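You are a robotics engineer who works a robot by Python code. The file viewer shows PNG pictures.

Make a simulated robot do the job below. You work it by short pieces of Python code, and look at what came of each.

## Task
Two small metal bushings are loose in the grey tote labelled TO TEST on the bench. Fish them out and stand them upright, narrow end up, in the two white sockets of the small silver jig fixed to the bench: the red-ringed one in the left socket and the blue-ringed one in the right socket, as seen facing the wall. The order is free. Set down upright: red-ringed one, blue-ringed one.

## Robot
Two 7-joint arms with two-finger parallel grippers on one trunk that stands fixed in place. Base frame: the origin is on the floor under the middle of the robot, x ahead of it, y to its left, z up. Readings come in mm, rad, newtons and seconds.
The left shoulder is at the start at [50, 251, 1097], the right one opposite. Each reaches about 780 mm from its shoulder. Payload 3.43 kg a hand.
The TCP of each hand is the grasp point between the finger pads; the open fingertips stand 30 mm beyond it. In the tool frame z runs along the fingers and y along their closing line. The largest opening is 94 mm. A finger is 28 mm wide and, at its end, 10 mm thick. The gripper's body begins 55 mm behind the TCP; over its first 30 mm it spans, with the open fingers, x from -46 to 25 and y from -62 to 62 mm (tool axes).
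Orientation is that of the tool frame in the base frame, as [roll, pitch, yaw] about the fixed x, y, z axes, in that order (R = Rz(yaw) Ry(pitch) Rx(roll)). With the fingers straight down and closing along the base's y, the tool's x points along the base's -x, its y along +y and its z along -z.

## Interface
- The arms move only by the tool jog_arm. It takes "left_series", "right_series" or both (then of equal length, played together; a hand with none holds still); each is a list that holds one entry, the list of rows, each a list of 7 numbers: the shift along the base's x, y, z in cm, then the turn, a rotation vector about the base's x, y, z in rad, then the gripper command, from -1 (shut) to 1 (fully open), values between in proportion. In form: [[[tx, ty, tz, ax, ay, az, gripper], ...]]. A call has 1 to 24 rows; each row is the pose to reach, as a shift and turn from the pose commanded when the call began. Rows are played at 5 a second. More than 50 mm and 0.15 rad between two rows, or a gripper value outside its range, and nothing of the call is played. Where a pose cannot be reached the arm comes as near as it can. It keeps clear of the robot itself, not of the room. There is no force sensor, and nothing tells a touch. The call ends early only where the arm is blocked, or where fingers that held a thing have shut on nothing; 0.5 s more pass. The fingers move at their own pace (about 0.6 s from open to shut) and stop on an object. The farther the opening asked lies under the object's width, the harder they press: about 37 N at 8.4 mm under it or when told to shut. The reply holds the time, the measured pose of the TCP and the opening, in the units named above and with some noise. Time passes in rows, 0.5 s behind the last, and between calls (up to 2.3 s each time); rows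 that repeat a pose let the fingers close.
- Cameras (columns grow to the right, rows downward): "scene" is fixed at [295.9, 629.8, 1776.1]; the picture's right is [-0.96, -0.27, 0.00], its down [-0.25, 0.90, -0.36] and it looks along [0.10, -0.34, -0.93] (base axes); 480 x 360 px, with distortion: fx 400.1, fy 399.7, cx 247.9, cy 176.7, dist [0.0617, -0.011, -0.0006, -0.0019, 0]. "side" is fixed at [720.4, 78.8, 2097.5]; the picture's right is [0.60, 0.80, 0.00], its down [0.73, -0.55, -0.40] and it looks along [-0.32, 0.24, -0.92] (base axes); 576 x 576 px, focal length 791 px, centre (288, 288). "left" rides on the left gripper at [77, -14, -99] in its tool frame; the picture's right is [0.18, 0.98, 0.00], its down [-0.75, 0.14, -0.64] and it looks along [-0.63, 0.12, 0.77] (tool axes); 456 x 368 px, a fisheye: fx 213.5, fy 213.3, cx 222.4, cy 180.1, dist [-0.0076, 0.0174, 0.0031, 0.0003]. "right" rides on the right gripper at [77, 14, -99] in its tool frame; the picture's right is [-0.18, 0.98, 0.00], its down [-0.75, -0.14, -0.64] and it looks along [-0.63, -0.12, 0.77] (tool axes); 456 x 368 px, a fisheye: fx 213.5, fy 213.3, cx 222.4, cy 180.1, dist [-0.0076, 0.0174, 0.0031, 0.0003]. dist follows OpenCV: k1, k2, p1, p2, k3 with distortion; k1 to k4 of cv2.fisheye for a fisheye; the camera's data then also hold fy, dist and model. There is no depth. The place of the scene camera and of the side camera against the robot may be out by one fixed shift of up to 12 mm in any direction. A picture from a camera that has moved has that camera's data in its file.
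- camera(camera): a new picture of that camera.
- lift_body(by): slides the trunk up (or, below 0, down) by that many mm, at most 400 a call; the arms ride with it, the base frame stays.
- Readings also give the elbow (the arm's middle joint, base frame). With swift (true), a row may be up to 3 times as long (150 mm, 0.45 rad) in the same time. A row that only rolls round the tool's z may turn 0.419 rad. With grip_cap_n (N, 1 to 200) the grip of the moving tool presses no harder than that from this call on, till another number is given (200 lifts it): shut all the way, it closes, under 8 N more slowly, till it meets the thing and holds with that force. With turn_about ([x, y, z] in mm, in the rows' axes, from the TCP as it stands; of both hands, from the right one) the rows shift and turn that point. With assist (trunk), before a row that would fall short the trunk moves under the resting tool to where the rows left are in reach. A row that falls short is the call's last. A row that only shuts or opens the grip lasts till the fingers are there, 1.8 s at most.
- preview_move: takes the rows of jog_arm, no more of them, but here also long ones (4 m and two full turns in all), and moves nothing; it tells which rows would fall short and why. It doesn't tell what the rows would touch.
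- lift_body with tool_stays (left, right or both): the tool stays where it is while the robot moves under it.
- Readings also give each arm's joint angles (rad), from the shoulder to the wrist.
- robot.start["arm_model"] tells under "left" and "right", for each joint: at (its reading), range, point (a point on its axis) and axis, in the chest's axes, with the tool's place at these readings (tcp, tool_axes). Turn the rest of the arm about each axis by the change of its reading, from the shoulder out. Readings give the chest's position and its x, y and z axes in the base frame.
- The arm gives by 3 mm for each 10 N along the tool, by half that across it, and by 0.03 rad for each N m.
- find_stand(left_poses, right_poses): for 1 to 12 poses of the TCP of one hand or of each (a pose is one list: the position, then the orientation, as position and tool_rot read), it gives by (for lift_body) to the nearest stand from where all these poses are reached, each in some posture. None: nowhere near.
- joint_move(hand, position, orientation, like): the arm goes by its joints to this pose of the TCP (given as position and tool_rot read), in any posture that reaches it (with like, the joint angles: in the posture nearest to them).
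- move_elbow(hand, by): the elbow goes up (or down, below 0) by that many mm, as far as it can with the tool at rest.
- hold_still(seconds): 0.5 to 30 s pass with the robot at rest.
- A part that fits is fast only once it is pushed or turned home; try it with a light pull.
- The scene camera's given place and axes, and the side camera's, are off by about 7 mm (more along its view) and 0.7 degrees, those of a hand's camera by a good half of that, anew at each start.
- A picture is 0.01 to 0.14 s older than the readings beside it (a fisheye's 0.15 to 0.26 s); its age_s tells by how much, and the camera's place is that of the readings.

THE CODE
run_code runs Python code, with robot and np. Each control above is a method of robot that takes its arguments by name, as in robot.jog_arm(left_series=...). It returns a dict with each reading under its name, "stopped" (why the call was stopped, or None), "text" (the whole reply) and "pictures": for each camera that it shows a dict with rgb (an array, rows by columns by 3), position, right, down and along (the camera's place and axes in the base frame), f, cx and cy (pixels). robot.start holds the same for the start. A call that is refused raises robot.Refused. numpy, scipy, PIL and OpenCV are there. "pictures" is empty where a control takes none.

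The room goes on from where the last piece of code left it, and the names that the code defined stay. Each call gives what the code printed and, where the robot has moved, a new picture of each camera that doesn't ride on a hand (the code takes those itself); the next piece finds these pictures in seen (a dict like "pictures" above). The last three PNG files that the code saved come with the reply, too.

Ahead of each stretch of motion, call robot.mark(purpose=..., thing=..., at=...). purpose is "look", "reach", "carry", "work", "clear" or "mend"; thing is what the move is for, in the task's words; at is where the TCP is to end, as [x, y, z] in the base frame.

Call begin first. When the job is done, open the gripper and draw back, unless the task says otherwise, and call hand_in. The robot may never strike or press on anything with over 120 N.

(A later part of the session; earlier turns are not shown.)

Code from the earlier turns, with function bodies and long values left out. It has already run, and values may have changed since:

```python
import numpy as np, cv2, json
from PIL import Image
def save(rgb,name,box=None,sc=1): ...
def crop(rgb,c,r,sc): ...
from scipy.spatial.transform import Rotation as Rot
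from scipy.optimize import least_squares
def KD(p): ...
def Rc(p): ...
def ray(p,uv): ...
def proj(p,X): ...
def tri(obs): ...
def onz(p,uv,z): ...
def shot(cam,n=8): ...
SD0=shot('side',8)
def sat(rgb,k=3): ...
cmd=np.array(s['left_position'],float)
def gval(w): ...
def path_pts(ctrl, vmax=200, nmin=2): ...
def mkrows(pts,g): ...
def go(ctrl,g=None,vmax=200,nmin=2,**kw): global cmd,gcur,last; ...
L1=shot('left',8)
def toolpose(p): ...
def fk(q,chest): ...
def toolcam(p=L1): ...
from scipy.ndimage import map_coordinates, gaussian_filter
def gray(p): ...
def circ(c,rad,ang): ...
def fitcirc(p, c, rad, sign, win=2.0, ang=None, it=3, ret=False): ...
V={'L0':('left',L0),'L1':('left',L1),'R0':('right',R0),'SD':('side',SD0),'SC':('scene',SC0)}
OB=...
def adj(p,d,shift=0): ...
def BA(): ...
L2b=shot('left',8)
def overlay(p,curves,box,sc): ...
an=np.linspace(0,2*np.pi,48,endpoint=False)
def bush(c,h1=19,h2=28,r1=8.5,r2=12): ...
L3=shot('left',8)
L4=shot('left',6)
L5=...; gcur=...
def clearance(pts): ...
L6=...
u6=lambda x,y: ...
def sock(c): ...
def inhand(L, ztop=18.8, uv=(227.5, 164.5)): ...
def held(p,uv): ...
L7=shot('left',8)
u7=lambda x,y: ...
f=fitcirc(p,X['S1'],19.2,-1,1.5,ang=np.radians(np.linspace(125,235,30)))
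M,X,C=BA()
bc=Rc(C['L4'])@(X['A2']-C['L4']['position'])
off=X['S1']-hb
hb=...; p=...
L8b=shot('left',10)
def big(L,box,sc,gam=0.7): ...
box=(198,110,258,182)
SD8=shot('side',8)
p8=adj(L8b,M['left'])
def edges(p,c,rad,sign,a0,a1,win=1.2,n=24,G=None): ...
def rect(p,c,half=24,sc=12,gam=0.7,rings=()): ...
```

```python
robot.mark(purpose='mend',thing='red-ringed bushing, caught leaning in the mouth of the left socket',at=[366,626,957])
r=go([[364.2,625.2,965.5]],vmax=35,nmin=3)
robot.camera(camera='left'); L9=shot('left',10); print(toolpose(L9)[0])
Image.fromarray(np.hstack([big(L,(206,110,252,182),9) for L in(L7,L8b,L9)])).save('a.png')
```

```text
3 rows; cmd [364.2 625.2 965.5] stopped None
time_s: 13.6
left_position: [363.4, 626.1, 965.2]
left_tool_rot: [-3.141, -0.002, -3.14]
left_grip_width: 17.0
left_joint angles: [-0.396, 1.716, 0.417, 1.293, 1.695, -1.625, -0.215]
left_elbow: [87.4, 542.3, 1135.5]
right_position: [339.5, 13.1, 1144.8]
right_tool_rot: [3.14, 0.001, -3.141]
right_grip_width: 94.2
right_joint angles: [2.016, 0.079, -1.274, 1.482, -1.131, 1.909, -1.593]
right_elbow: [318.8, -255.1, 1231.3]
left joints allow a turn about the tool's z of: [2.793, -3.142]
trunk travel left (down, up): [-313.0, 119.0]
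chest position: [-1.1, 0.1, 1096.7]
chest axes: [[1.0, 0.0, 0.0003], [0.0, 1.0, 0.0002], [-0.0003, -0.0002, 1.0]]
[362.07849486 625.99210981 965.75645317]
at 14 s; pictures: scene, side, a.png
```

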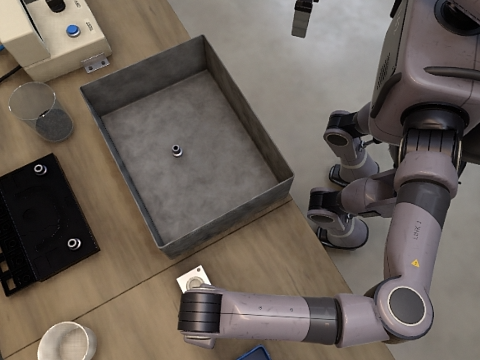

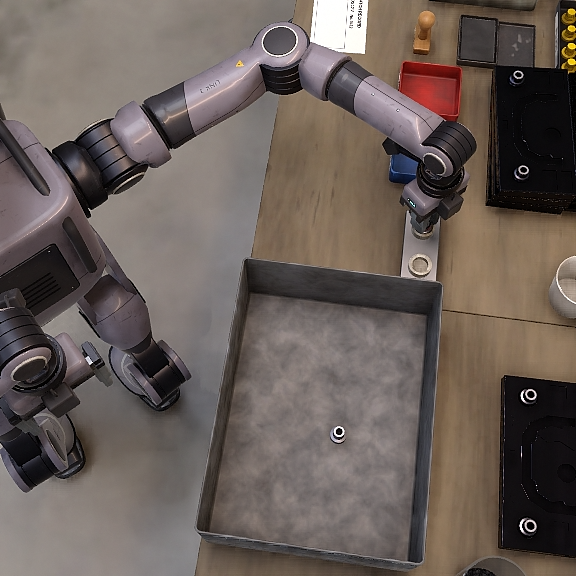

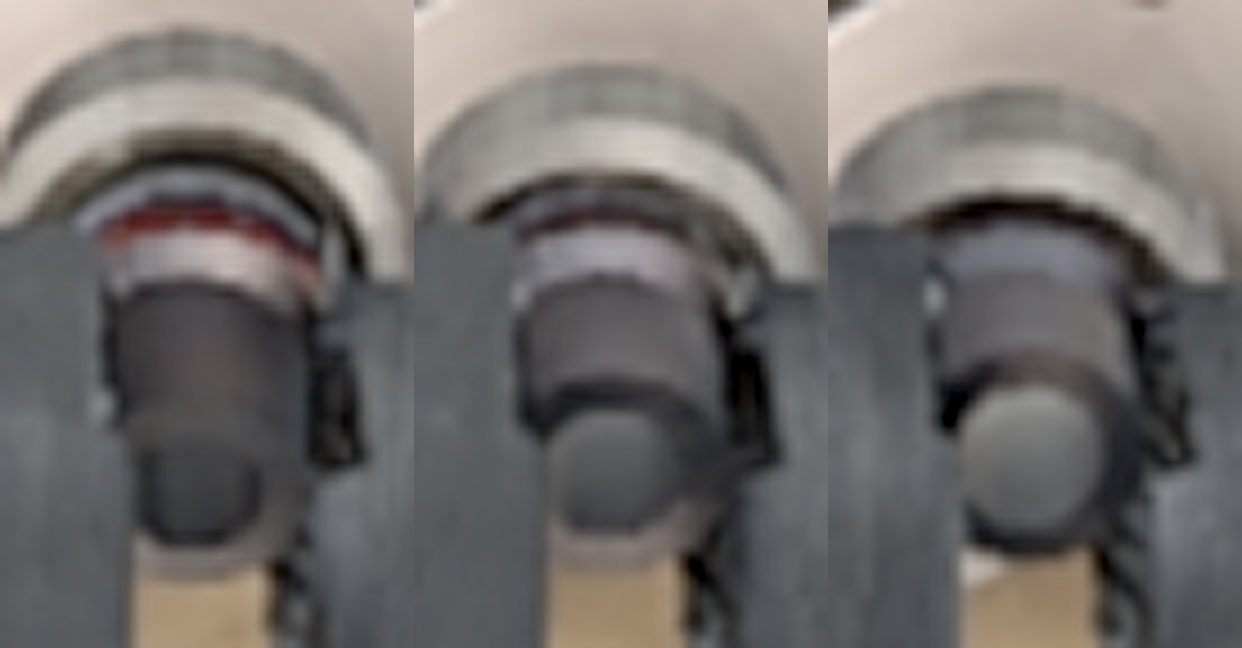

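```python
L9b=shot('left',12); SD9=shot('side',8); print(toolpose(L9b)[0],L9b['age_s'])
save(L9b['rgb'],'a.png',(110,70,310,220),6)
Image.fromarray(np.hstack([big(L4,(204,122,252,182),12),big(L9b,(204,122,252,182),12)])).save('b.png')
Image.fromarray(np.hstack([big(SD9,(400,200,448,248),12),big(L2b,(192,188,240,236),12)])).save('c.png')
for n_,L in(('L4',L4),('L5',L5),('L6',L6),('L7',L7),('L8',L8b),('L9',L9b)):
    g=gray(L)[116:182,226:229].mean(1); from scipy.interpolate import CubicSpline as CS
    y=np.arange(116,182); yy=np.arange(116,181,.05); d=CS(y,g)(yy,1); ad=np.abs(d)
    pk=[i for i in range(1,len(d)-1) if ad[i]>ad[i-1] and ad[i]>=ad[i+1] and ad[i]>2.5]
    print(n_,[(round(float(yy[i]),1),int(d[i])) for i in pk])
```

```text
[362.07849486 625.99210981 965.75645317] 0.216
L4 [(118.7, -2), (120.3, -3), (122.7, -4), (128.2, -8), (129.5, 14), (131.1, -15), (133.2, -11), (135.3, 72), (140.6, -69), (142.8, 6), (154.2, 16), (158.6, -20), (168.2, -3), (170.5, 27), (174.5, 6)]
L5 [(122.9, -6), (128.1, -11), (129.4, 29), (131.1, -25), (133.0, -6), (135.3, 71), (140.3, -60), (142.8, 4), (154.0, 11), (158.1, -21), (168.2, -2), (170.4, 24), (174.4, 20)]
L6 [(122.5, -4), (124.9, -2), (128.4, -42), (131.1, -24), (135.4, 41), (140.1, -39), (154.1, 12), (158.1, -10), (168.2, -4), (170.4, 35), (174.4, 30)]
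L7 [(118.4, 22), (123.6, -43), (126.1, -19), (128.3, 34), (130.9, -26), (135.3, 46), (140.1, -40), (142.9, 2), (158.1, -4), (168.2, -3), (170.5, 29), (174.4, 22)]
L8 [(118.7, 5), (122.6, 27), (128.4, -46), (132.0, -10), (135.0, 39), (139.5, -40), (142.0, 3), (145.5, 3), (151.3, -18), (155.3, 27), (158.2, -4), (162.4, -3), (164.4, -3), (169.2, 22), (173.5, 7)]
L9 [(119.0, -25), (121.2, 4), (125.7, 21), (130.9, -59), (134.6, 26), (139.4, -13), (148.2, -12), (152.7, 28), (155.7, -6), (158.9, -5), (168.2, -15), (171.7, 30), (174.0, 5), (178.3, 3)]
at 14 s; pictures: a.png, b.png, c.png
```

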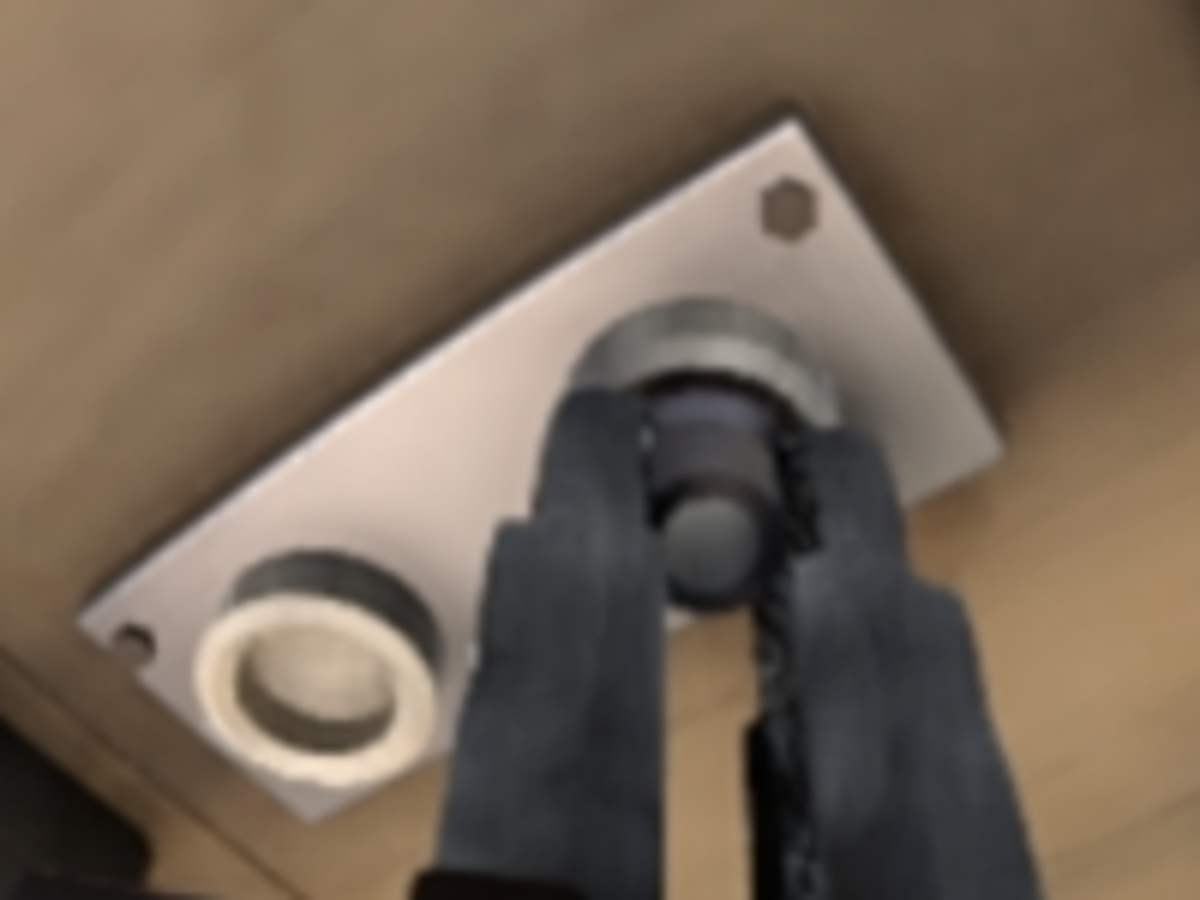

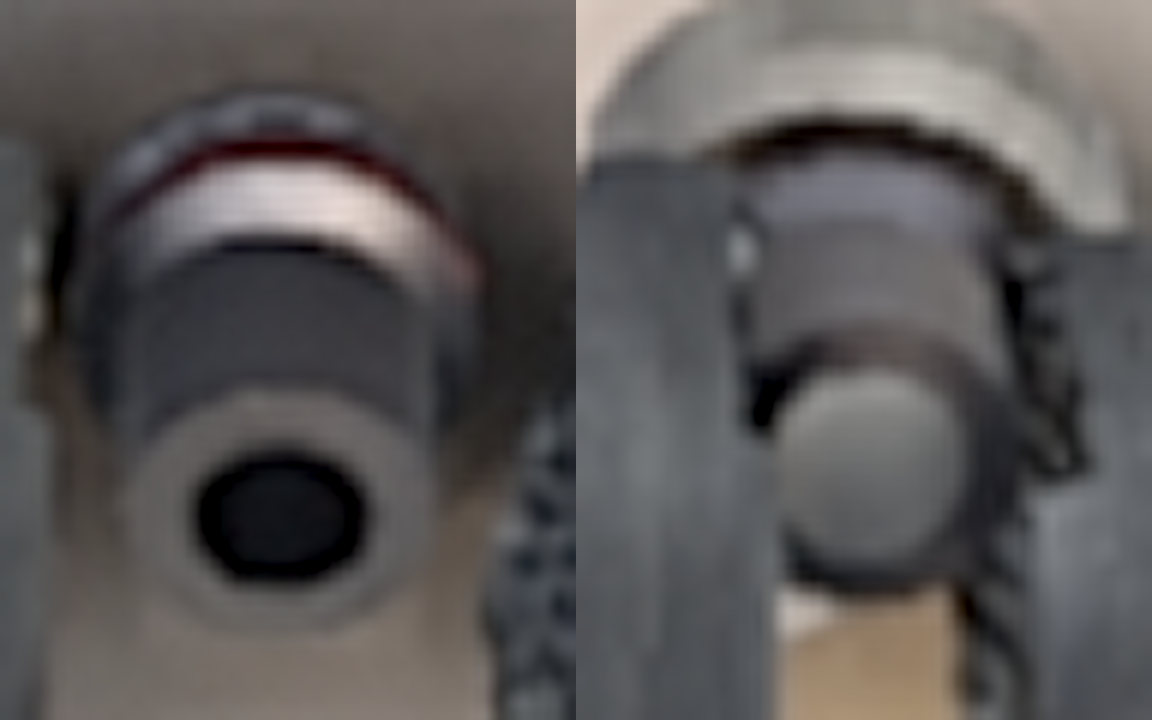

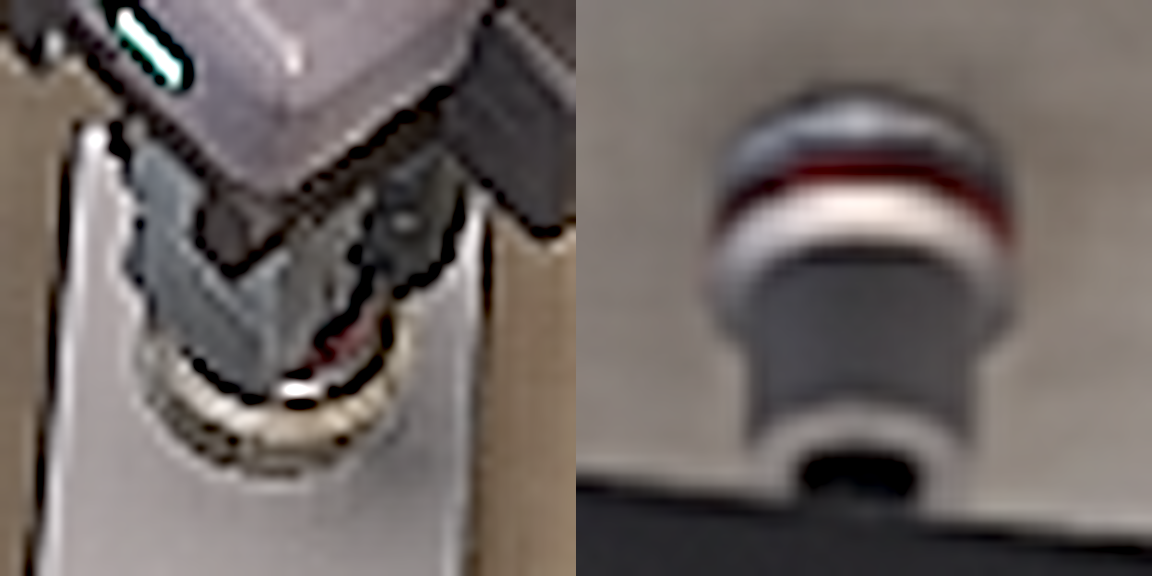

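```python
qT,_=inhand(L5)
def colv(q,cen,th,rad,h,side,col=227.):
    # row at which a circle of the tilted bushing crosses picture column col; th>0: top leans toward -x
    a=np.radians(np.linspace(-40,40,81))+(np.pi if side<0 else 0); R=Rot.from_rotvec([0,-th,0]).as_matrix()
    uv=proj(q,cen+np.stack([rad*np.cos(a),rad*np.sin(a),np.full(81,-h)],1)@R.T); o=np.argsort(uv[:,0]); return np.interp(col,uv[o,0],uv[o,1])
def prof(L,col,y0,y1,thr=4):
    g=gray(L)[y0:y1,col-1:col+2].mean(1); yy=np.arange(y0,y1-1,.05); d=CS(np.arange(y0,y1),g)(yy,1); ad=np.abs(d)
    return [(round(float(yy[i]),1),int(d[i])) for i in range(1,len(d)-1) if ad[i]>ad[i-1] and ad[i]>=ad[i+1] and ad[i]>thr]
print('L2',prof(L2b,215,190,232)); print('L1',prof(L1,224,94,132)); print('L3',prof(L3,225,112,158))
top5=held(qT,(227.0,164.4)); print('top in hand',top5)
print([round(colv(qT,top5,0,r_,0,s_),1) for r_,s_ in((8,-1),(5,-1),(5,1),(8,1))])
from scipy.optimize import brentq
for rn,rr in((9,12),(9.5,12.5)):
    hn=brentq(lambda h:colv(qT,top5,0,rn,h,-1)-140.2,5,30); hr=brentq(lambda h:colv(qT,top5,0,rr,h,-1)-135.3,5,30); hb_=brentq(lambda h:colv(qT,top5,0,12.3,h,-1)-128.4,5,40)
    print('profile',rn,round(hn,1),rr,round(hr,1),round(hb_,1),'L1 pred',[round(colv(C['L1'],X['A'],0,a,b,-1,224),1) for a,b in((rr,hr),(rn,hn),(8,0))])
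    for n_,ob in(('L8',[135.0,139.5,151.3,155.3,169.2,173.5]),('L9',[134.6,139.4,148.2,152.7,168.2,171.7])):
        F=[(rr,hr,-1),(rn,hn,-1),(8,0,-1),(5,0,-1),(5,0,1),(8,0,1)]
        def topof(v): return top5-[0,0,v[1]]+v[1]*np.array([-np.sin(v[0]),0,np.cos(v[0])])
        f=least_squares(lambda v:[colv(qT,topof(v),v[0],*k)-o for k,o in zip(F,ob)],[.1,10]); v=f.x
        print(n_,np.degrees(v[0]).round(1),v[1].round(1),f.fun.round(1),'foot',(topof(v)-hb_*np.array([-np.sin(v[0]),0,np.cos(v[0])])).round(2))
# place of the hand against the jig: patches tracked from L7
def patch(p,c,half,st=.4):
    g=np.arange(-half,half+.01,st); yy,xx=np.meshgrid(g,g); return np.stack([c[0]+xx.ravel(),c[1]+yy.ravel(),np.full(xx.size,c[2])],1)
def samp(p,G,Pw): return map_coordinates(G,proj(p,Pw)[:,::-1].T,order=1)
def locate(L,ref,feats):
    p=adj(L,M['left']); G=gaussian_filter(gray(L),.6); G0=gaussian_filter(gray(ref),.6); obs=[]
    nz=lambda a:(a-a.mean())/a.std()
    for c,half in feats:
        Pw=patch(ref,c,half); t=nz(samp(ref,G0,Pw))
        f=min((least_squares(lambda d:nz(samp(p,G,Pw+[d[0],d[1],0]))-t,d0,diff_step=None,x_scale=1) for d0 in([.01,.01],[1,0],[-1,0])),key=lambda f:f.cost)
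        obs.append(proj(p,np.array(c)+[*f.x,0])[0])
    cs=np.array([c for c,_ in feats]); obs=np.array(obs)
    f=least_squares(lambda d:np.r_[((proj(adj(p,d),cs)-obs)/.15).ravel(),d/np.array([1.5,1.5,1.5,.003,.003,.003])],np.zeros(6),loss='soft_l1',x_scale=[1,1,1,.01,.01,.01])
    q=adj(p,f.x); Rl=Rc(q).T@Rc(qT); tcp=q['position']-Rl@qT['position']
    print('tcp',tcp.round(2),'rot',Rot.from_matrix(Rl).as_rotvec().round(4),'res px',np.abs(f.fun[:-6]*.15).max().round(2)); return q,tcp,Rl
FE=[(X['screw1'],5),(X['screw2'],5),(X['jigc1'],6),(X['jigc3'],6),(X['jigc4'],6),(X['jigc2'],5),(X['S2']+[-19,0,0],7),(X['S2']+[0,-17,0],7),(X['S2']+[14,0,-1],7)]
for L in(L6,L7,L8b,L9b): q9,tcp9,R9=locate(L,C['L7'],FE)
print(X['S1'])
```

```text
L2 [(194.2, -16), (196.4, 38), (198.8, -54), (201.2, -9), (203.2, 99), (207.2, -71), (209.8, 7), (221.3, 24), (224.6, -38), (229.1, 9)]
L1 [(98.2, -19), (100.7, 71), (104.5, -74), (106.8, 9), (108.2, -5), (110.6, 56), (114.5, -56), (116.8, 5), (121.1, -4), (123.3, 58), (126.6, -16)]
L3 [(115.1, -9), (116.4, 12), (118.2, -26), (121.1, 85), (125.0, -73), (127.7, 5), (135.5, 36), (139.6, -42), (141.8, 4), (150.5, 28), (154.4, 9)]
top in hand [  1.38967678   0.22767425 -18.22773152]
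[np.float64(154.5), np.float64(158.3), np.float64(170.3), np.float64(173.7)]
profile 9 17.2 12 19.1 29.7 L1 pred [np.float64(101.1), np.float64(104.4), np.float64(111.3)]
L8 6.6 14.5 [ 0.2  0.5  0.3  0.4 -0.5 -1. ] foot [  3.14   0.23 -47.86]
L9 12.2 15.5 [ 0.4  0.2  0.8  0.6 -1.2 -0.7] foot [  4.4    0.23 -47.64]
profile 9.5 16.3 12.5 18.2 29.7 L1 pred [np.float64(100.9), np.float64(104.2), np.float64(111.3)]
L8 7.1 13.4 [ 0.2  0.4  0.3  0.4 -0.4 -0.9] foot [  3.43   0.23 -47.83]
L9 13.1 14.4 [ 0.4  0.2  0.7  0.5 -1.2 -0.6] foot [  4.86   0.23 -47.56]
tcp [ 364.65  626.82 1010.32] rot [-0.0007 -0.0017  0.003 ] res px 0.98
tcp [365.35 626.22 971.58] rot [ 0.0019 -0.0029  0.0032] res px 0.01
tcp [363.9  626.01 967.18] rot [0.0058 0.0001 0.0043] res px 0.46
tcp [362.63 626.39 965.46] rot [-0.0004  0.0026  0.0032] res px 0.21
[366.77099914 626.87522178 920.53445422]
at 14 s; pictures: none, as the robot has not moved
```

```python
pitch=0.0
def pitch_about(piv,ang,shift=(0,0,0),n=4,g=None,**kw):
    global cmd,pitch,last
    u=np.arange(1,n+1)/n; e=3*u**2-2*u**3; piv=np.array(piv,float); rows=[]
    for k in e:
        d=piv-Rot.from_rotvec([0,ang*k,0]).apply(piv)+k*np.array(shift); rows.append([float(x) for x in d/10]+[0,float(ang*k),0,gcur])
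    last=robot.jog_arm(left_series=[rows],**kw); cmd=cmd+d; pitch+=ang
    print('cmd',cmd.round(2),'pitch',round(pitch,3),{k:last[k] for k in('stopped','left_position','left_tool_rot','left_grip_width','chest position','right_position')},last['chest axes'][2]); return last
r=pitch_about([4.6,0,-47],0.12,(0,0,-0.3))
robot.camera(camera='left'); L10=shot('left',10); q10,tcp10,R10=locate(L10,C['L7'],FE); print(prof(L10,227,116,182))
Image.fromarray(np.hstack([big(L,(206,110,252,182),9) for L in(L7,L9b,L10)])).save('a.png')
```

```text
cmd [369.86 625.2  965.41] pitch 0.12 {'stopped': None, 'left_position': [368.3, 624.8, 965.7], 'left_tool_rot': [3.14, -0.128, 3.142], 'left_grip_width': 17.0, 'chest position': [-1.2, -0.2, 1096.9], 'right_position': [339.2, 12.8, 1144.8]} [-0.0005, -0.0005, 1.0]
tcp [368.16 626.21 967.38] rot [-0.0003  0.1231  0.0042] res px 0.84
[(119.0, -24), (123.5, 28), (128.5, -48), (131.1, -19), (134.5, 38), (139.5, -47), (141.7, 5), (147.8, 17), (151.7, -4), (156.2, -5), (159.0, -4), (168.0, -12), (171.6, 52), (174.5, -34)]
at 15 s; pictures: scene, side, a.png
```

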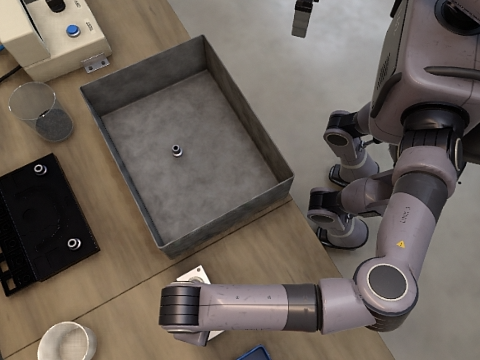

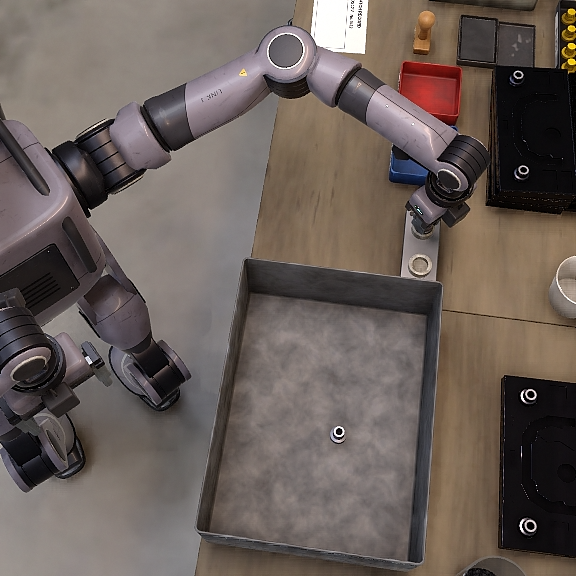

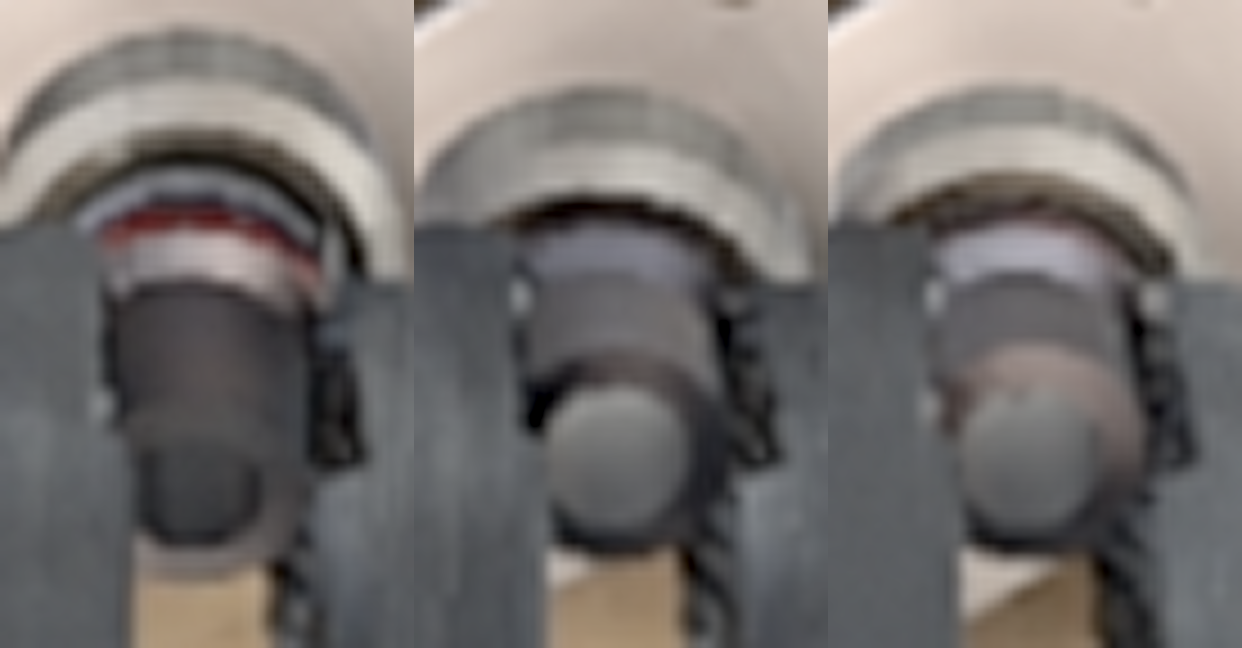

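```python
r=pitch_about([-1.0,0,-47.3],0.12,(-0.1,0.3,-1.3))
robot.camera(camera='left'); L11=shot('left',10); q11,tcp11,R11=locate(L11,C['L7'],FE); locate(L11,C['L6'],FE); print(prof(L11,227,112,182)); print(tcp11+R11@[4.9,.23,-47.3])
Image.fromarray(np.hstack([big(L,(206,106,252,182),9) for L in(L9b,L10,L11)])).save('a.png')
save(L11['rgb'],'b.png',(110,70,310,220),6)
```

```text
cmd [375.41 625.5  963.65] pitch 0.24 {'stopped': None, 'left_position': [374.1, 624.6, 967.7], 'left_tool_rot': [3.141, -0.238, -3.139], 'left_grip_width': 17.0, 'chest position': [0.3, -0.4, 1098.3], 'right_position': [340.1, 11.4, 1145.4]} [-0.0007, -0.0009, 1.0]
tcp [373.85 626.11 968.06] rot [-1.000e-04  2.428e-01  5.100e-03] res px 3.08
tcp [374.15 626.29 967.91] rot [1.000e-04 2.422e-01 3.500e-03] res px 1.34
[(119.3, -34), (122.4, 28), (127.1, -35), (129.6, -37), (131.7, 14), (134.6, 45), (139.5, -65), (141.7, 7), (147.8, 14), (156.4, -5), (158.7, -5), (167.8, -9), (171.6, 49), (176.8, -24)]
[367.23546942 626.33623482 920.97060344]
at 16 s; pictures: scene, side, a.png, b.png
```

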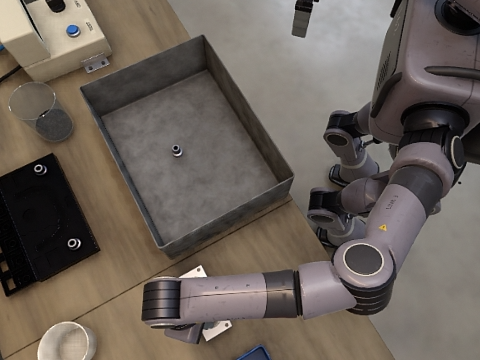

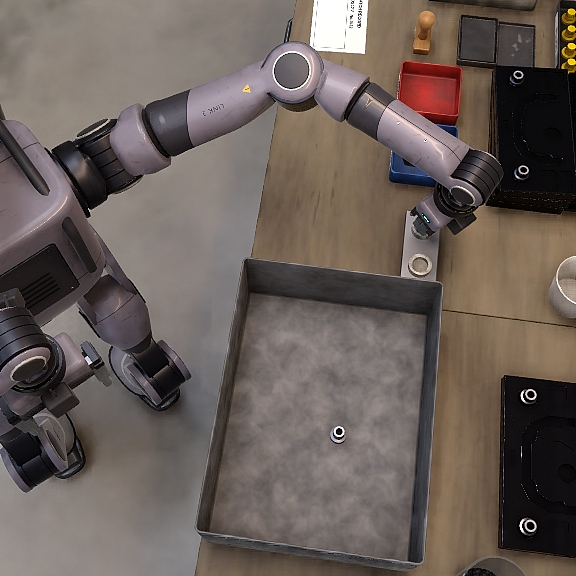

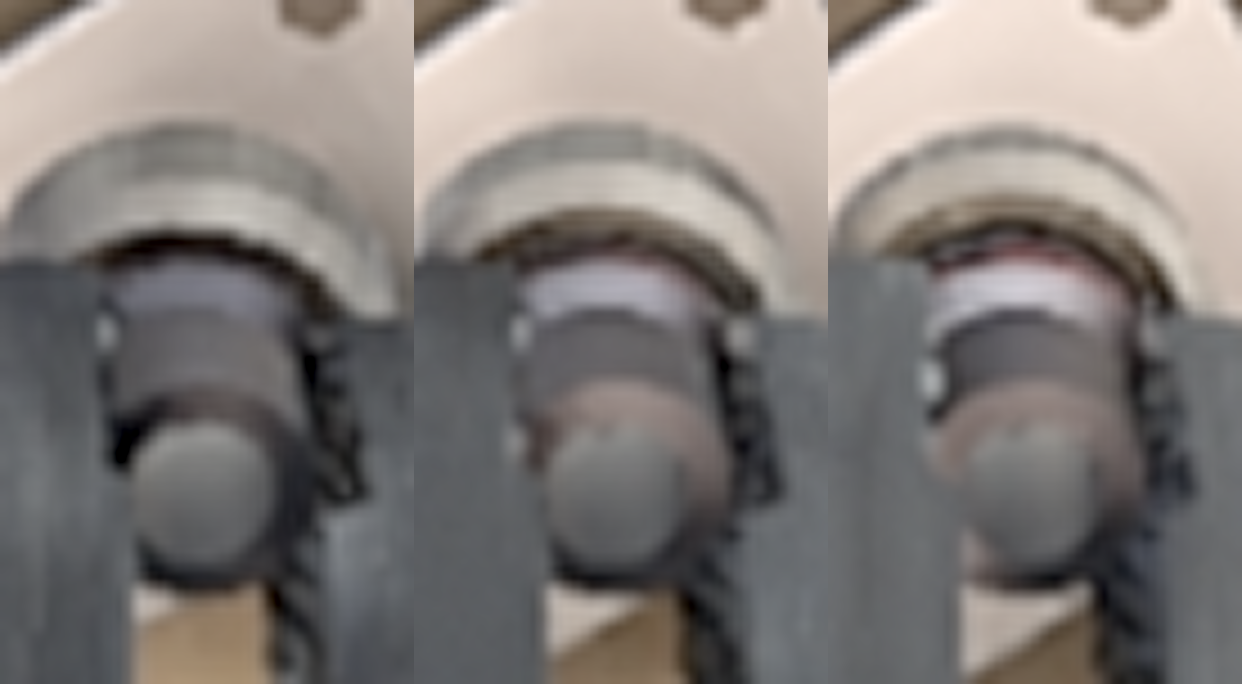

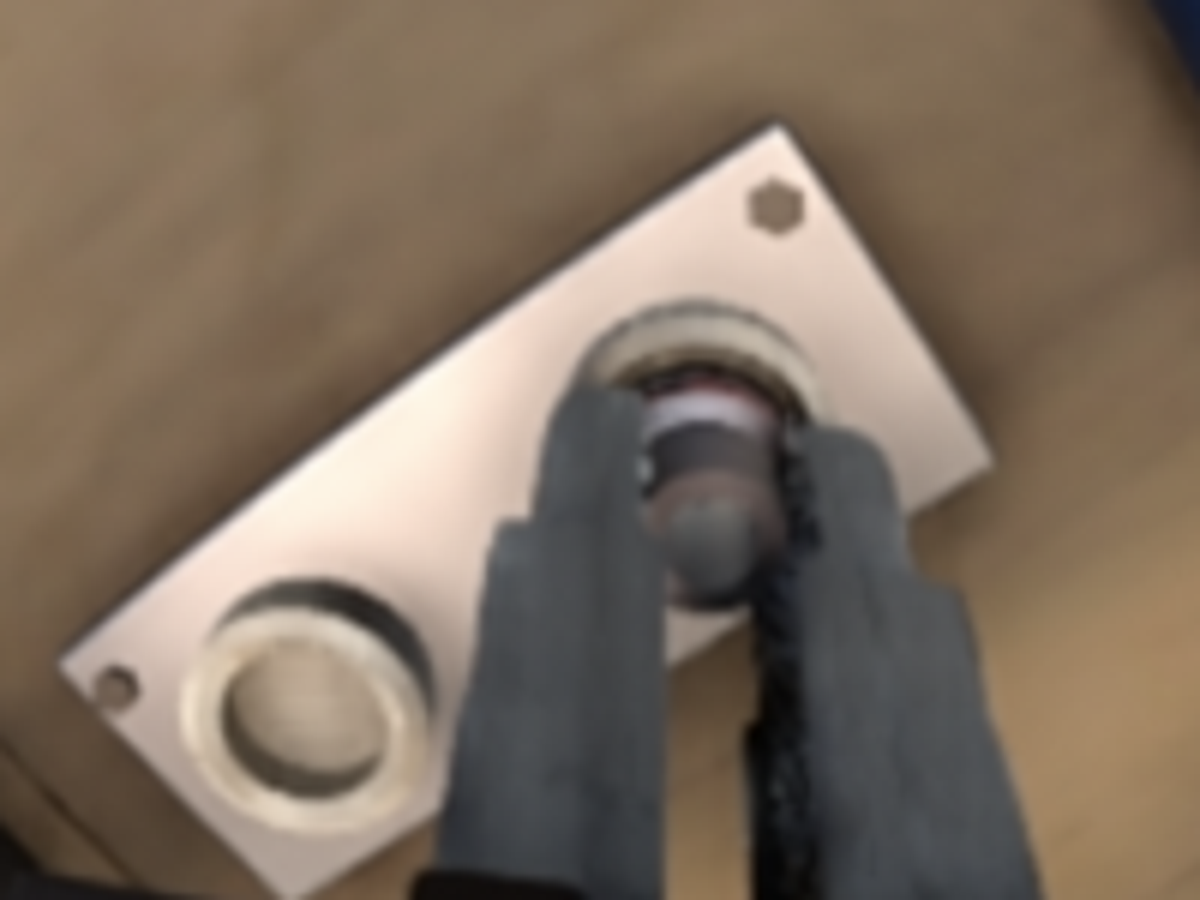

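```python
q11,tcp11,R11=locate(L11,C['L6'],FE)
def fitfix(p,c,rad,sign,a0,a1,win=1.0,fix=None):
    ang,rr,_=edges(p,np.array(c,float),rad,sign,a0,a1,win,30); E=np.stack([rr*np.cos(ang),rr*np.sin(ang)],1)
    f=least_squares(lambda v:np.hypot(*(E-v).T)-(fix or rad),[0,0],loss='soft_l1',f_scale=.1); return (np.array(c[:2])+f.x).round(2),round(float(f.fun.std()),2)
for n_,q in(('L7',C['L7']),('L10',q10),('L11',q11)):
    print(n_,'chamfer outer',fitfix(q,X['S1'],15,1,130,222),'rim outer',fitfix(q,X['S1'],19.2,-1,140,220))
print('bore',fitfix(q11,X['S1']-[0,0,1.5],12.8,1,140,222))
th=np.radians(14); topH=top5-[0,0,14.4]+14.4*np.array([-np.sin(th),0,np.cos(th)]); topW=tcp11+R11@topH; print('top',topW, [round(colv(qT,topH,th,*k),1) for k in[(12.3,29.7,-1),(12.5,18.2,-1),(9.5,16.3,-1),(8.3,0,-1),(8.3,0,1)]])
print('neck base',fitfix(q11,topW-[0,0,16.3],9.5,1,150,225),'ring',fitfix(q11,topW-[0,0,18.2],12.5,-1,160,215),'top',fitfix(q11,topW,8.3,-1,130,240))
t7=held(C['L7'],(227,164.4)); print('L7',t7,fitfix(C['L7'],t7-[0,0,16.3],9.5,1,150,215),fitfix(C['L7'],t7-[0,0,29.7],12.3,-1,145,225))
t4=X['A2']; print('L4',t4,fitfix(C['L4'],t4-[0,0,16.3],9.5,1,130,230),fitfix(C['L4'],t4-[0,0,18.2],12.5,-1,135,225))
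Image.fromarray(np.hstack([rect(q11,X['S1'],sc=12,rings=(12.8,15,19.2)),rect(q11,X['S2'],sc=12,rings=(12.8,15,19.2))])).save('a.png')
SD11=shot('side',8);SC11=shot('scene',8)
Image.fromarray(np.hstack([big(SD11,(400,200,448,248),12),big(SC11,(188,294,236,342),12)])).save('b.png')
```

```text
tcp [374.15 626.29 967.91] rot [1.000e-04 2.422e-01 3.500e-03] res px 1.34
L7 chamfer outer (array([366.63, 627.28]), 0.24) rim outer (array([366.69, 626.97]), 0.09)
L10 chamfer outer (array([366.52, 627.09]), 0.14) rim outer (array([366.82, 626.86]), 0.12)
L11 chamfer outer (array([366.47, 627.2 ]), 0.19) rim outer (array([367.19, 626.42]), 0.14)
bore (array([366.88, 626.91]), 0.1)
top [367.64058824 626.50638328 950.30533531] [np.float64(131.6), np.float64(134.9), np.float64(139.6), np.float64(148.1), np.float64(171.2)]
neck base (array([367.6 , 626.62]), 0.06) ring (array([367.44, 626.6 ]), 0.11) top (array([367.36, 626.64]), 0.29)
L7 [366.78496805 626.4827348  953.36228207] (array([366.74, 626.37]), 0.08) (array([366.69, 626.98]), 0.1)
L4 [546.91863368 338.33953855 931.69554818] (array([546.8 , 338.36]), 0.1) (array([546.65, 338.4 ]), 0.11)
at 16 s; pictures: a.png, b.png
```

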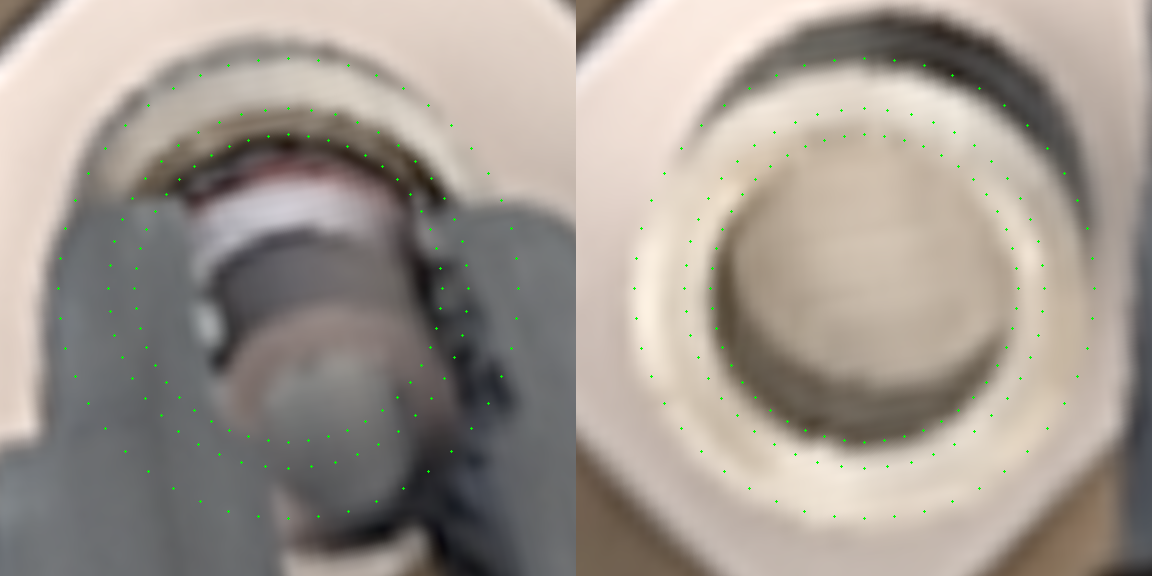

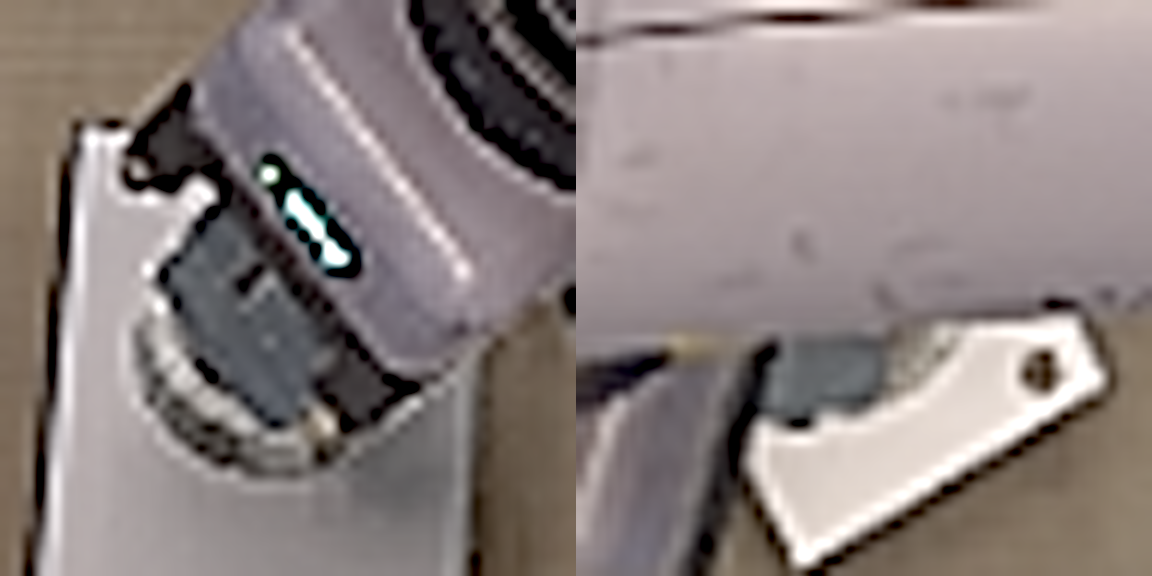

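```python
def look(ref='L6',foot=(4.9,.23,-47.3),S='S1'):
    robot.camera(camera='left'); L=shot('left',10); q,t,R=locate(L,C[ref],FE); print(prof(L,227,112,182)); print('foot',(t+R@np.array(foot)).round(2))
    tw=t+R@topH; print('chamfer',fitfix(q,X[S],15,1,130,222),'neck',fitfix(q,tw-[0,0,16.3],9.5,1,150,225)); return L,q
r=pitch_about([0,0,0],0,(-1.0,0.2,2.4),n=3)
L12,q12=look()
Image.fromarray(np.hstack([big(L,(198,106,258,182),10) for L in(L11,L12)])).save('a.png')
```

```text
cmd [374.41 625.7  966.05] pitch 0.24 {'stopped': None, 'left_position': [374.1, 624.8, 967.7], 'left_tool_rot': [-3.141, -0.236, -3.141], 'left_grip_width': 17.0, 'chest position': [0.5, -0.1, 1098.2], 'right_position': [340.4, 11.6, 1145.3]} [-0.0004, -0.0006, 1.0]
tcp [375.25 626.41 967.73] rot [-1.000e-04  2.375e-01  9.000e-04] res px 0.93
[(117.8, -54), (120.3, 28), (124.7, -24), (128.4, -26), (132.0, -11), (134.7, 50), (139.5, -66), (141.7, 7), (147.8, 12), (151.3, -4), (154.0, 4), (155.8, -5), (157.5, -5), (159.4, -5), (161.3, -4), (167.9, -10), (169.0, -10), (171.6, 55), (175.6, -32)]
foot [368.88 626.63 920.6 ]
chamfer (array([366.07, 627.35]), 0.11) neck (array([368.84, 626.69]), 0.07)
at 17 s; pictures: scene, side, a.png
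```

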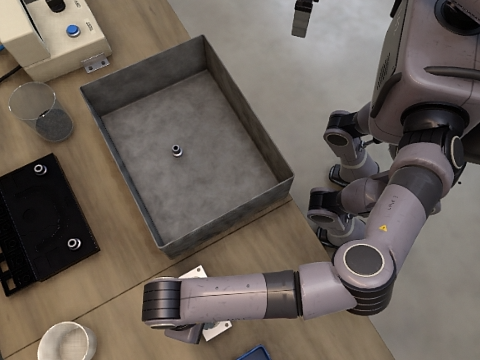

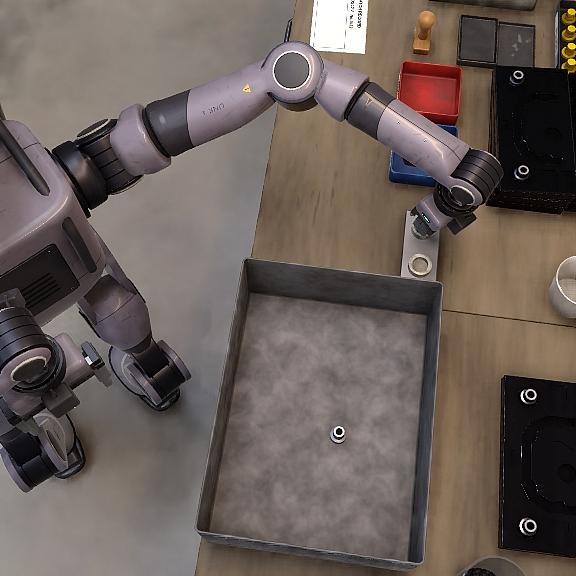

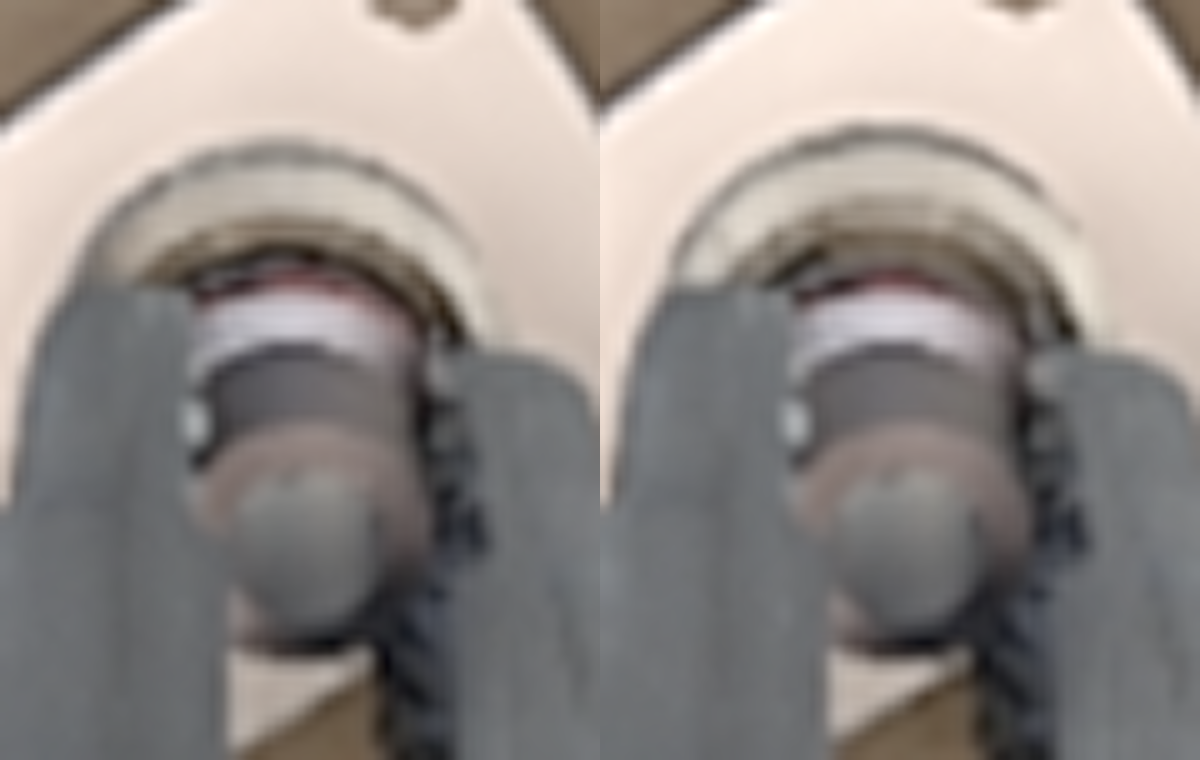

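```python
r=pitch_about([6,0,-47.1],-0.04,(-2.9,0.4,-0.6),n=6)
L13,q13=look()
Image.fromarray(np.hstack([big(L,(198,106,258,182),10) for L in(L12,L13)])).save('a.png')
```

```text
cmd [369.64 626.1  965.18] pitch 0.2 {'stopped': None, 'left_position': [371.2, 625.4, 967.1], 'left_tool_rot': [3.138, -0.197, 3.139], 'left_grip_width': 17.0, 'chest position': [0.7, 0.0, 1098.3], 'right_position': [340.6, 11.9, 1145.3]} [-0.0001, -0.0003, 1.0]
tcp [371.47 626.86 968.01] rot [ 0.0057  0.196  -0.0012] res px 0.87
[(119.8, -34), (122.6, 30), (127.4, -53), (130.4, -19), (134.6, 51), (139.5, -58), (141.7, 5), (147.9, 18), (152.5, -6), (156.4, -5), (159.4, -5), (168.0, -14), (171.6, 56), (175.6, -28)]
foot [367.06 627.36 920.67]
chamfer (array([366.3 , 627.08]), 0.12) neck (array([366.37, 627.26]), 0.07)
at 18 s; pictures: scene, side, a.png
```

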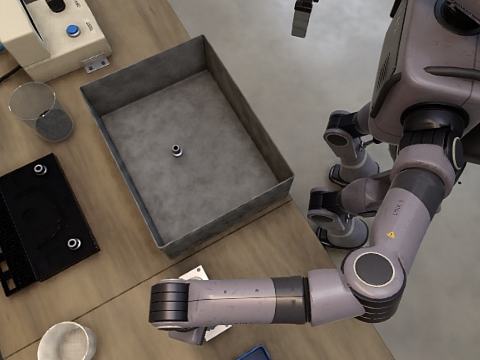

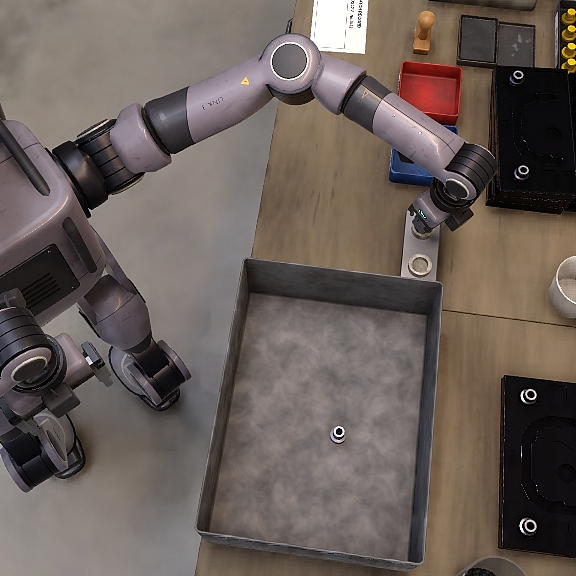

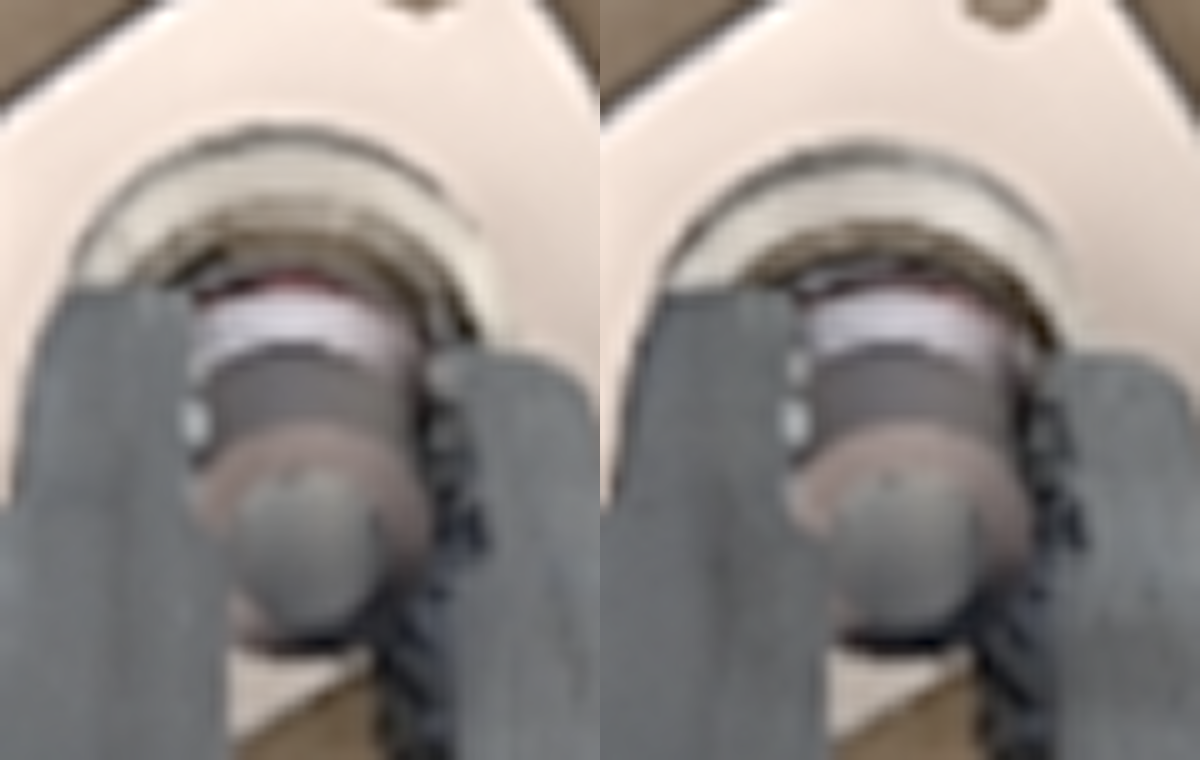

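```python
r=pitch_about([0,0,0],0,(-1.2,-0.1,-0.5),n=4)
L14,q14=look()
Image.fromarray(np.hstack([big(L,(198,106,258,182),10) for L in(L13,L14)])).save('a.png')
```

```text
cmd [368.44 626.   964.68] pitch 0.2 {'stopped': None, 'left_position': [369.2, 625.9, 964.7], 'left_tool_rot': [3.141, -0.195, 3.138], 'left_grip_width': 17.0, 'chest position': [0.5, 0.4, 1097.2], 'right_position': [340.8, 13.4, 1144.5]} [0.0004, 0.0, 1.0]
tcp [370.73 627.08 965.1 ] rot [ 0.0009  0.1982 -0.0033] res px 1.98
[(121.5, -63), (124.6, 54), (129.6, -61), (132.2, -11), (134.6, 47), (139.5, -57), (141.7, 6), (147.8, 20), (152.6, -7), (156.2, -5), (159.3, -5), (168.1, -14), (171.6, 50), (178.1, -23)]
foot [366.22 627.35 917.76]
chamfer (array([366.37, 627.26]), 0.11) neck (array([365.57, 627.32]), 0.08)
at 19 s; pictures: scene, side, a.png
```

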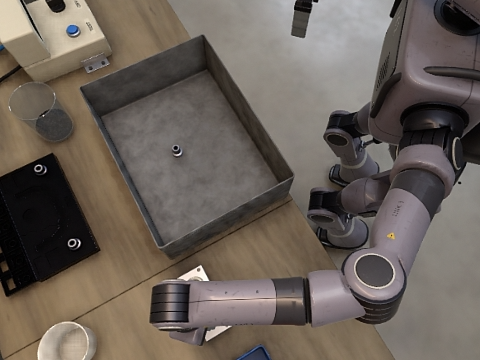

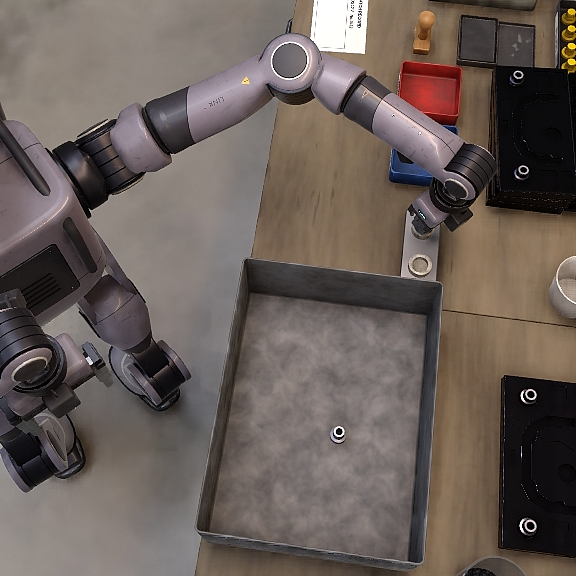

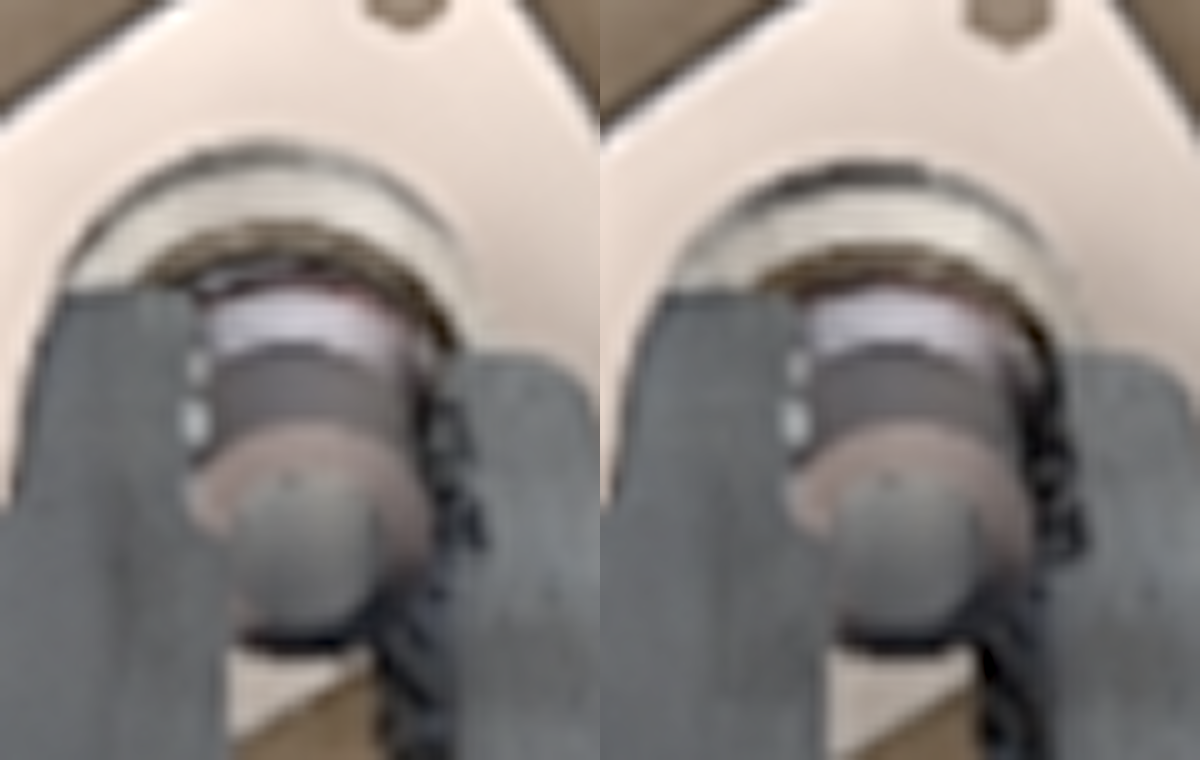

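```python
robot.mark(purpose='carry',thing='red-ringed bushing, down into the left socket',at=[371,626,958])
r=pitch_about([-4.5,0,-47.3],0.035,(0.7,0,-8.0),n=5)
L15,q15=look()
Image.fromarray(np.hstack([big(L,(198,106,258,182),10) for L in(L14,L15)])).save('a.png')
# depth of the empty socket from its far wall
for n_,q in(('L7',C['L7']),('L9',q9),('L11',q11)):
    print(n_,[(d,fitfix(q,X['S2']-[0,0,d],12.7,-1,-70,30,2.0)[0].tolist()) for d in(8,9,10)],[(d,fitfix(q,X['S2']-[0,0,d],12.7,1,-70,30,2.0)[0].tolist()) for d in(0,1)],X['S2'].round(2))
```

```text
cmd [370.79 626.   956.49] pitch 0.235 {'stopped': None, 'left_position': [370.4, 625.9, 959.9], 'left_tool_rot': [3.138, -0.23, -3.139], 'left_grip_width': 17.0, 'chest position': [0.4, -1.7, 1098.3], 'right_position': [340.7, 12.9, 1144.8]} [-0.0003, -0.0005, 1.0]
tcp [372.04 626.64 959.95] rot [0.006  0.2275 0.0015] res px 1.59
[(122.8, -53), (126.0, 45), (130.9, -65), (134.8, 50), (139.5, -66), (141.7, 8), (147.8, 18), (152.1, -4), (155.9, -5), (157.8, -5), (160.1, -5), (168.3, -10), (171.6, 44)]
foot [366.14 627.15 912.77]
chamfer (array([366.3 , 627.21]), 0.13) neck (array([365.97, 627.05]), 0.07)
L7 [(8, [416.04, 577.08]), (9, [416.97, 576.84]), (10, [417.55, 576.57])] [(0, [416.37, 576.78]), (1, [417.31, 576.52])] [415.45 577.15 920.49]
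L9 [(8, [416.27, 577.25]), (9, [417.24, 577.02]), (10, [417.57, 576.69])] [(0, [416.75, 576.79]), (1, [417.52, 576.47])] [415.45 577.15 920.49]
L11 [(8, [416.05, 577.0]), (9, [416.7, 576.81]), (10, [417.36, 576.58])] [(0, [416.34, 576.81]), (1, [417.03, 576.6])] [415.45 577.15 920.49]
at 20 s; pictures: scene, side, a.png
```

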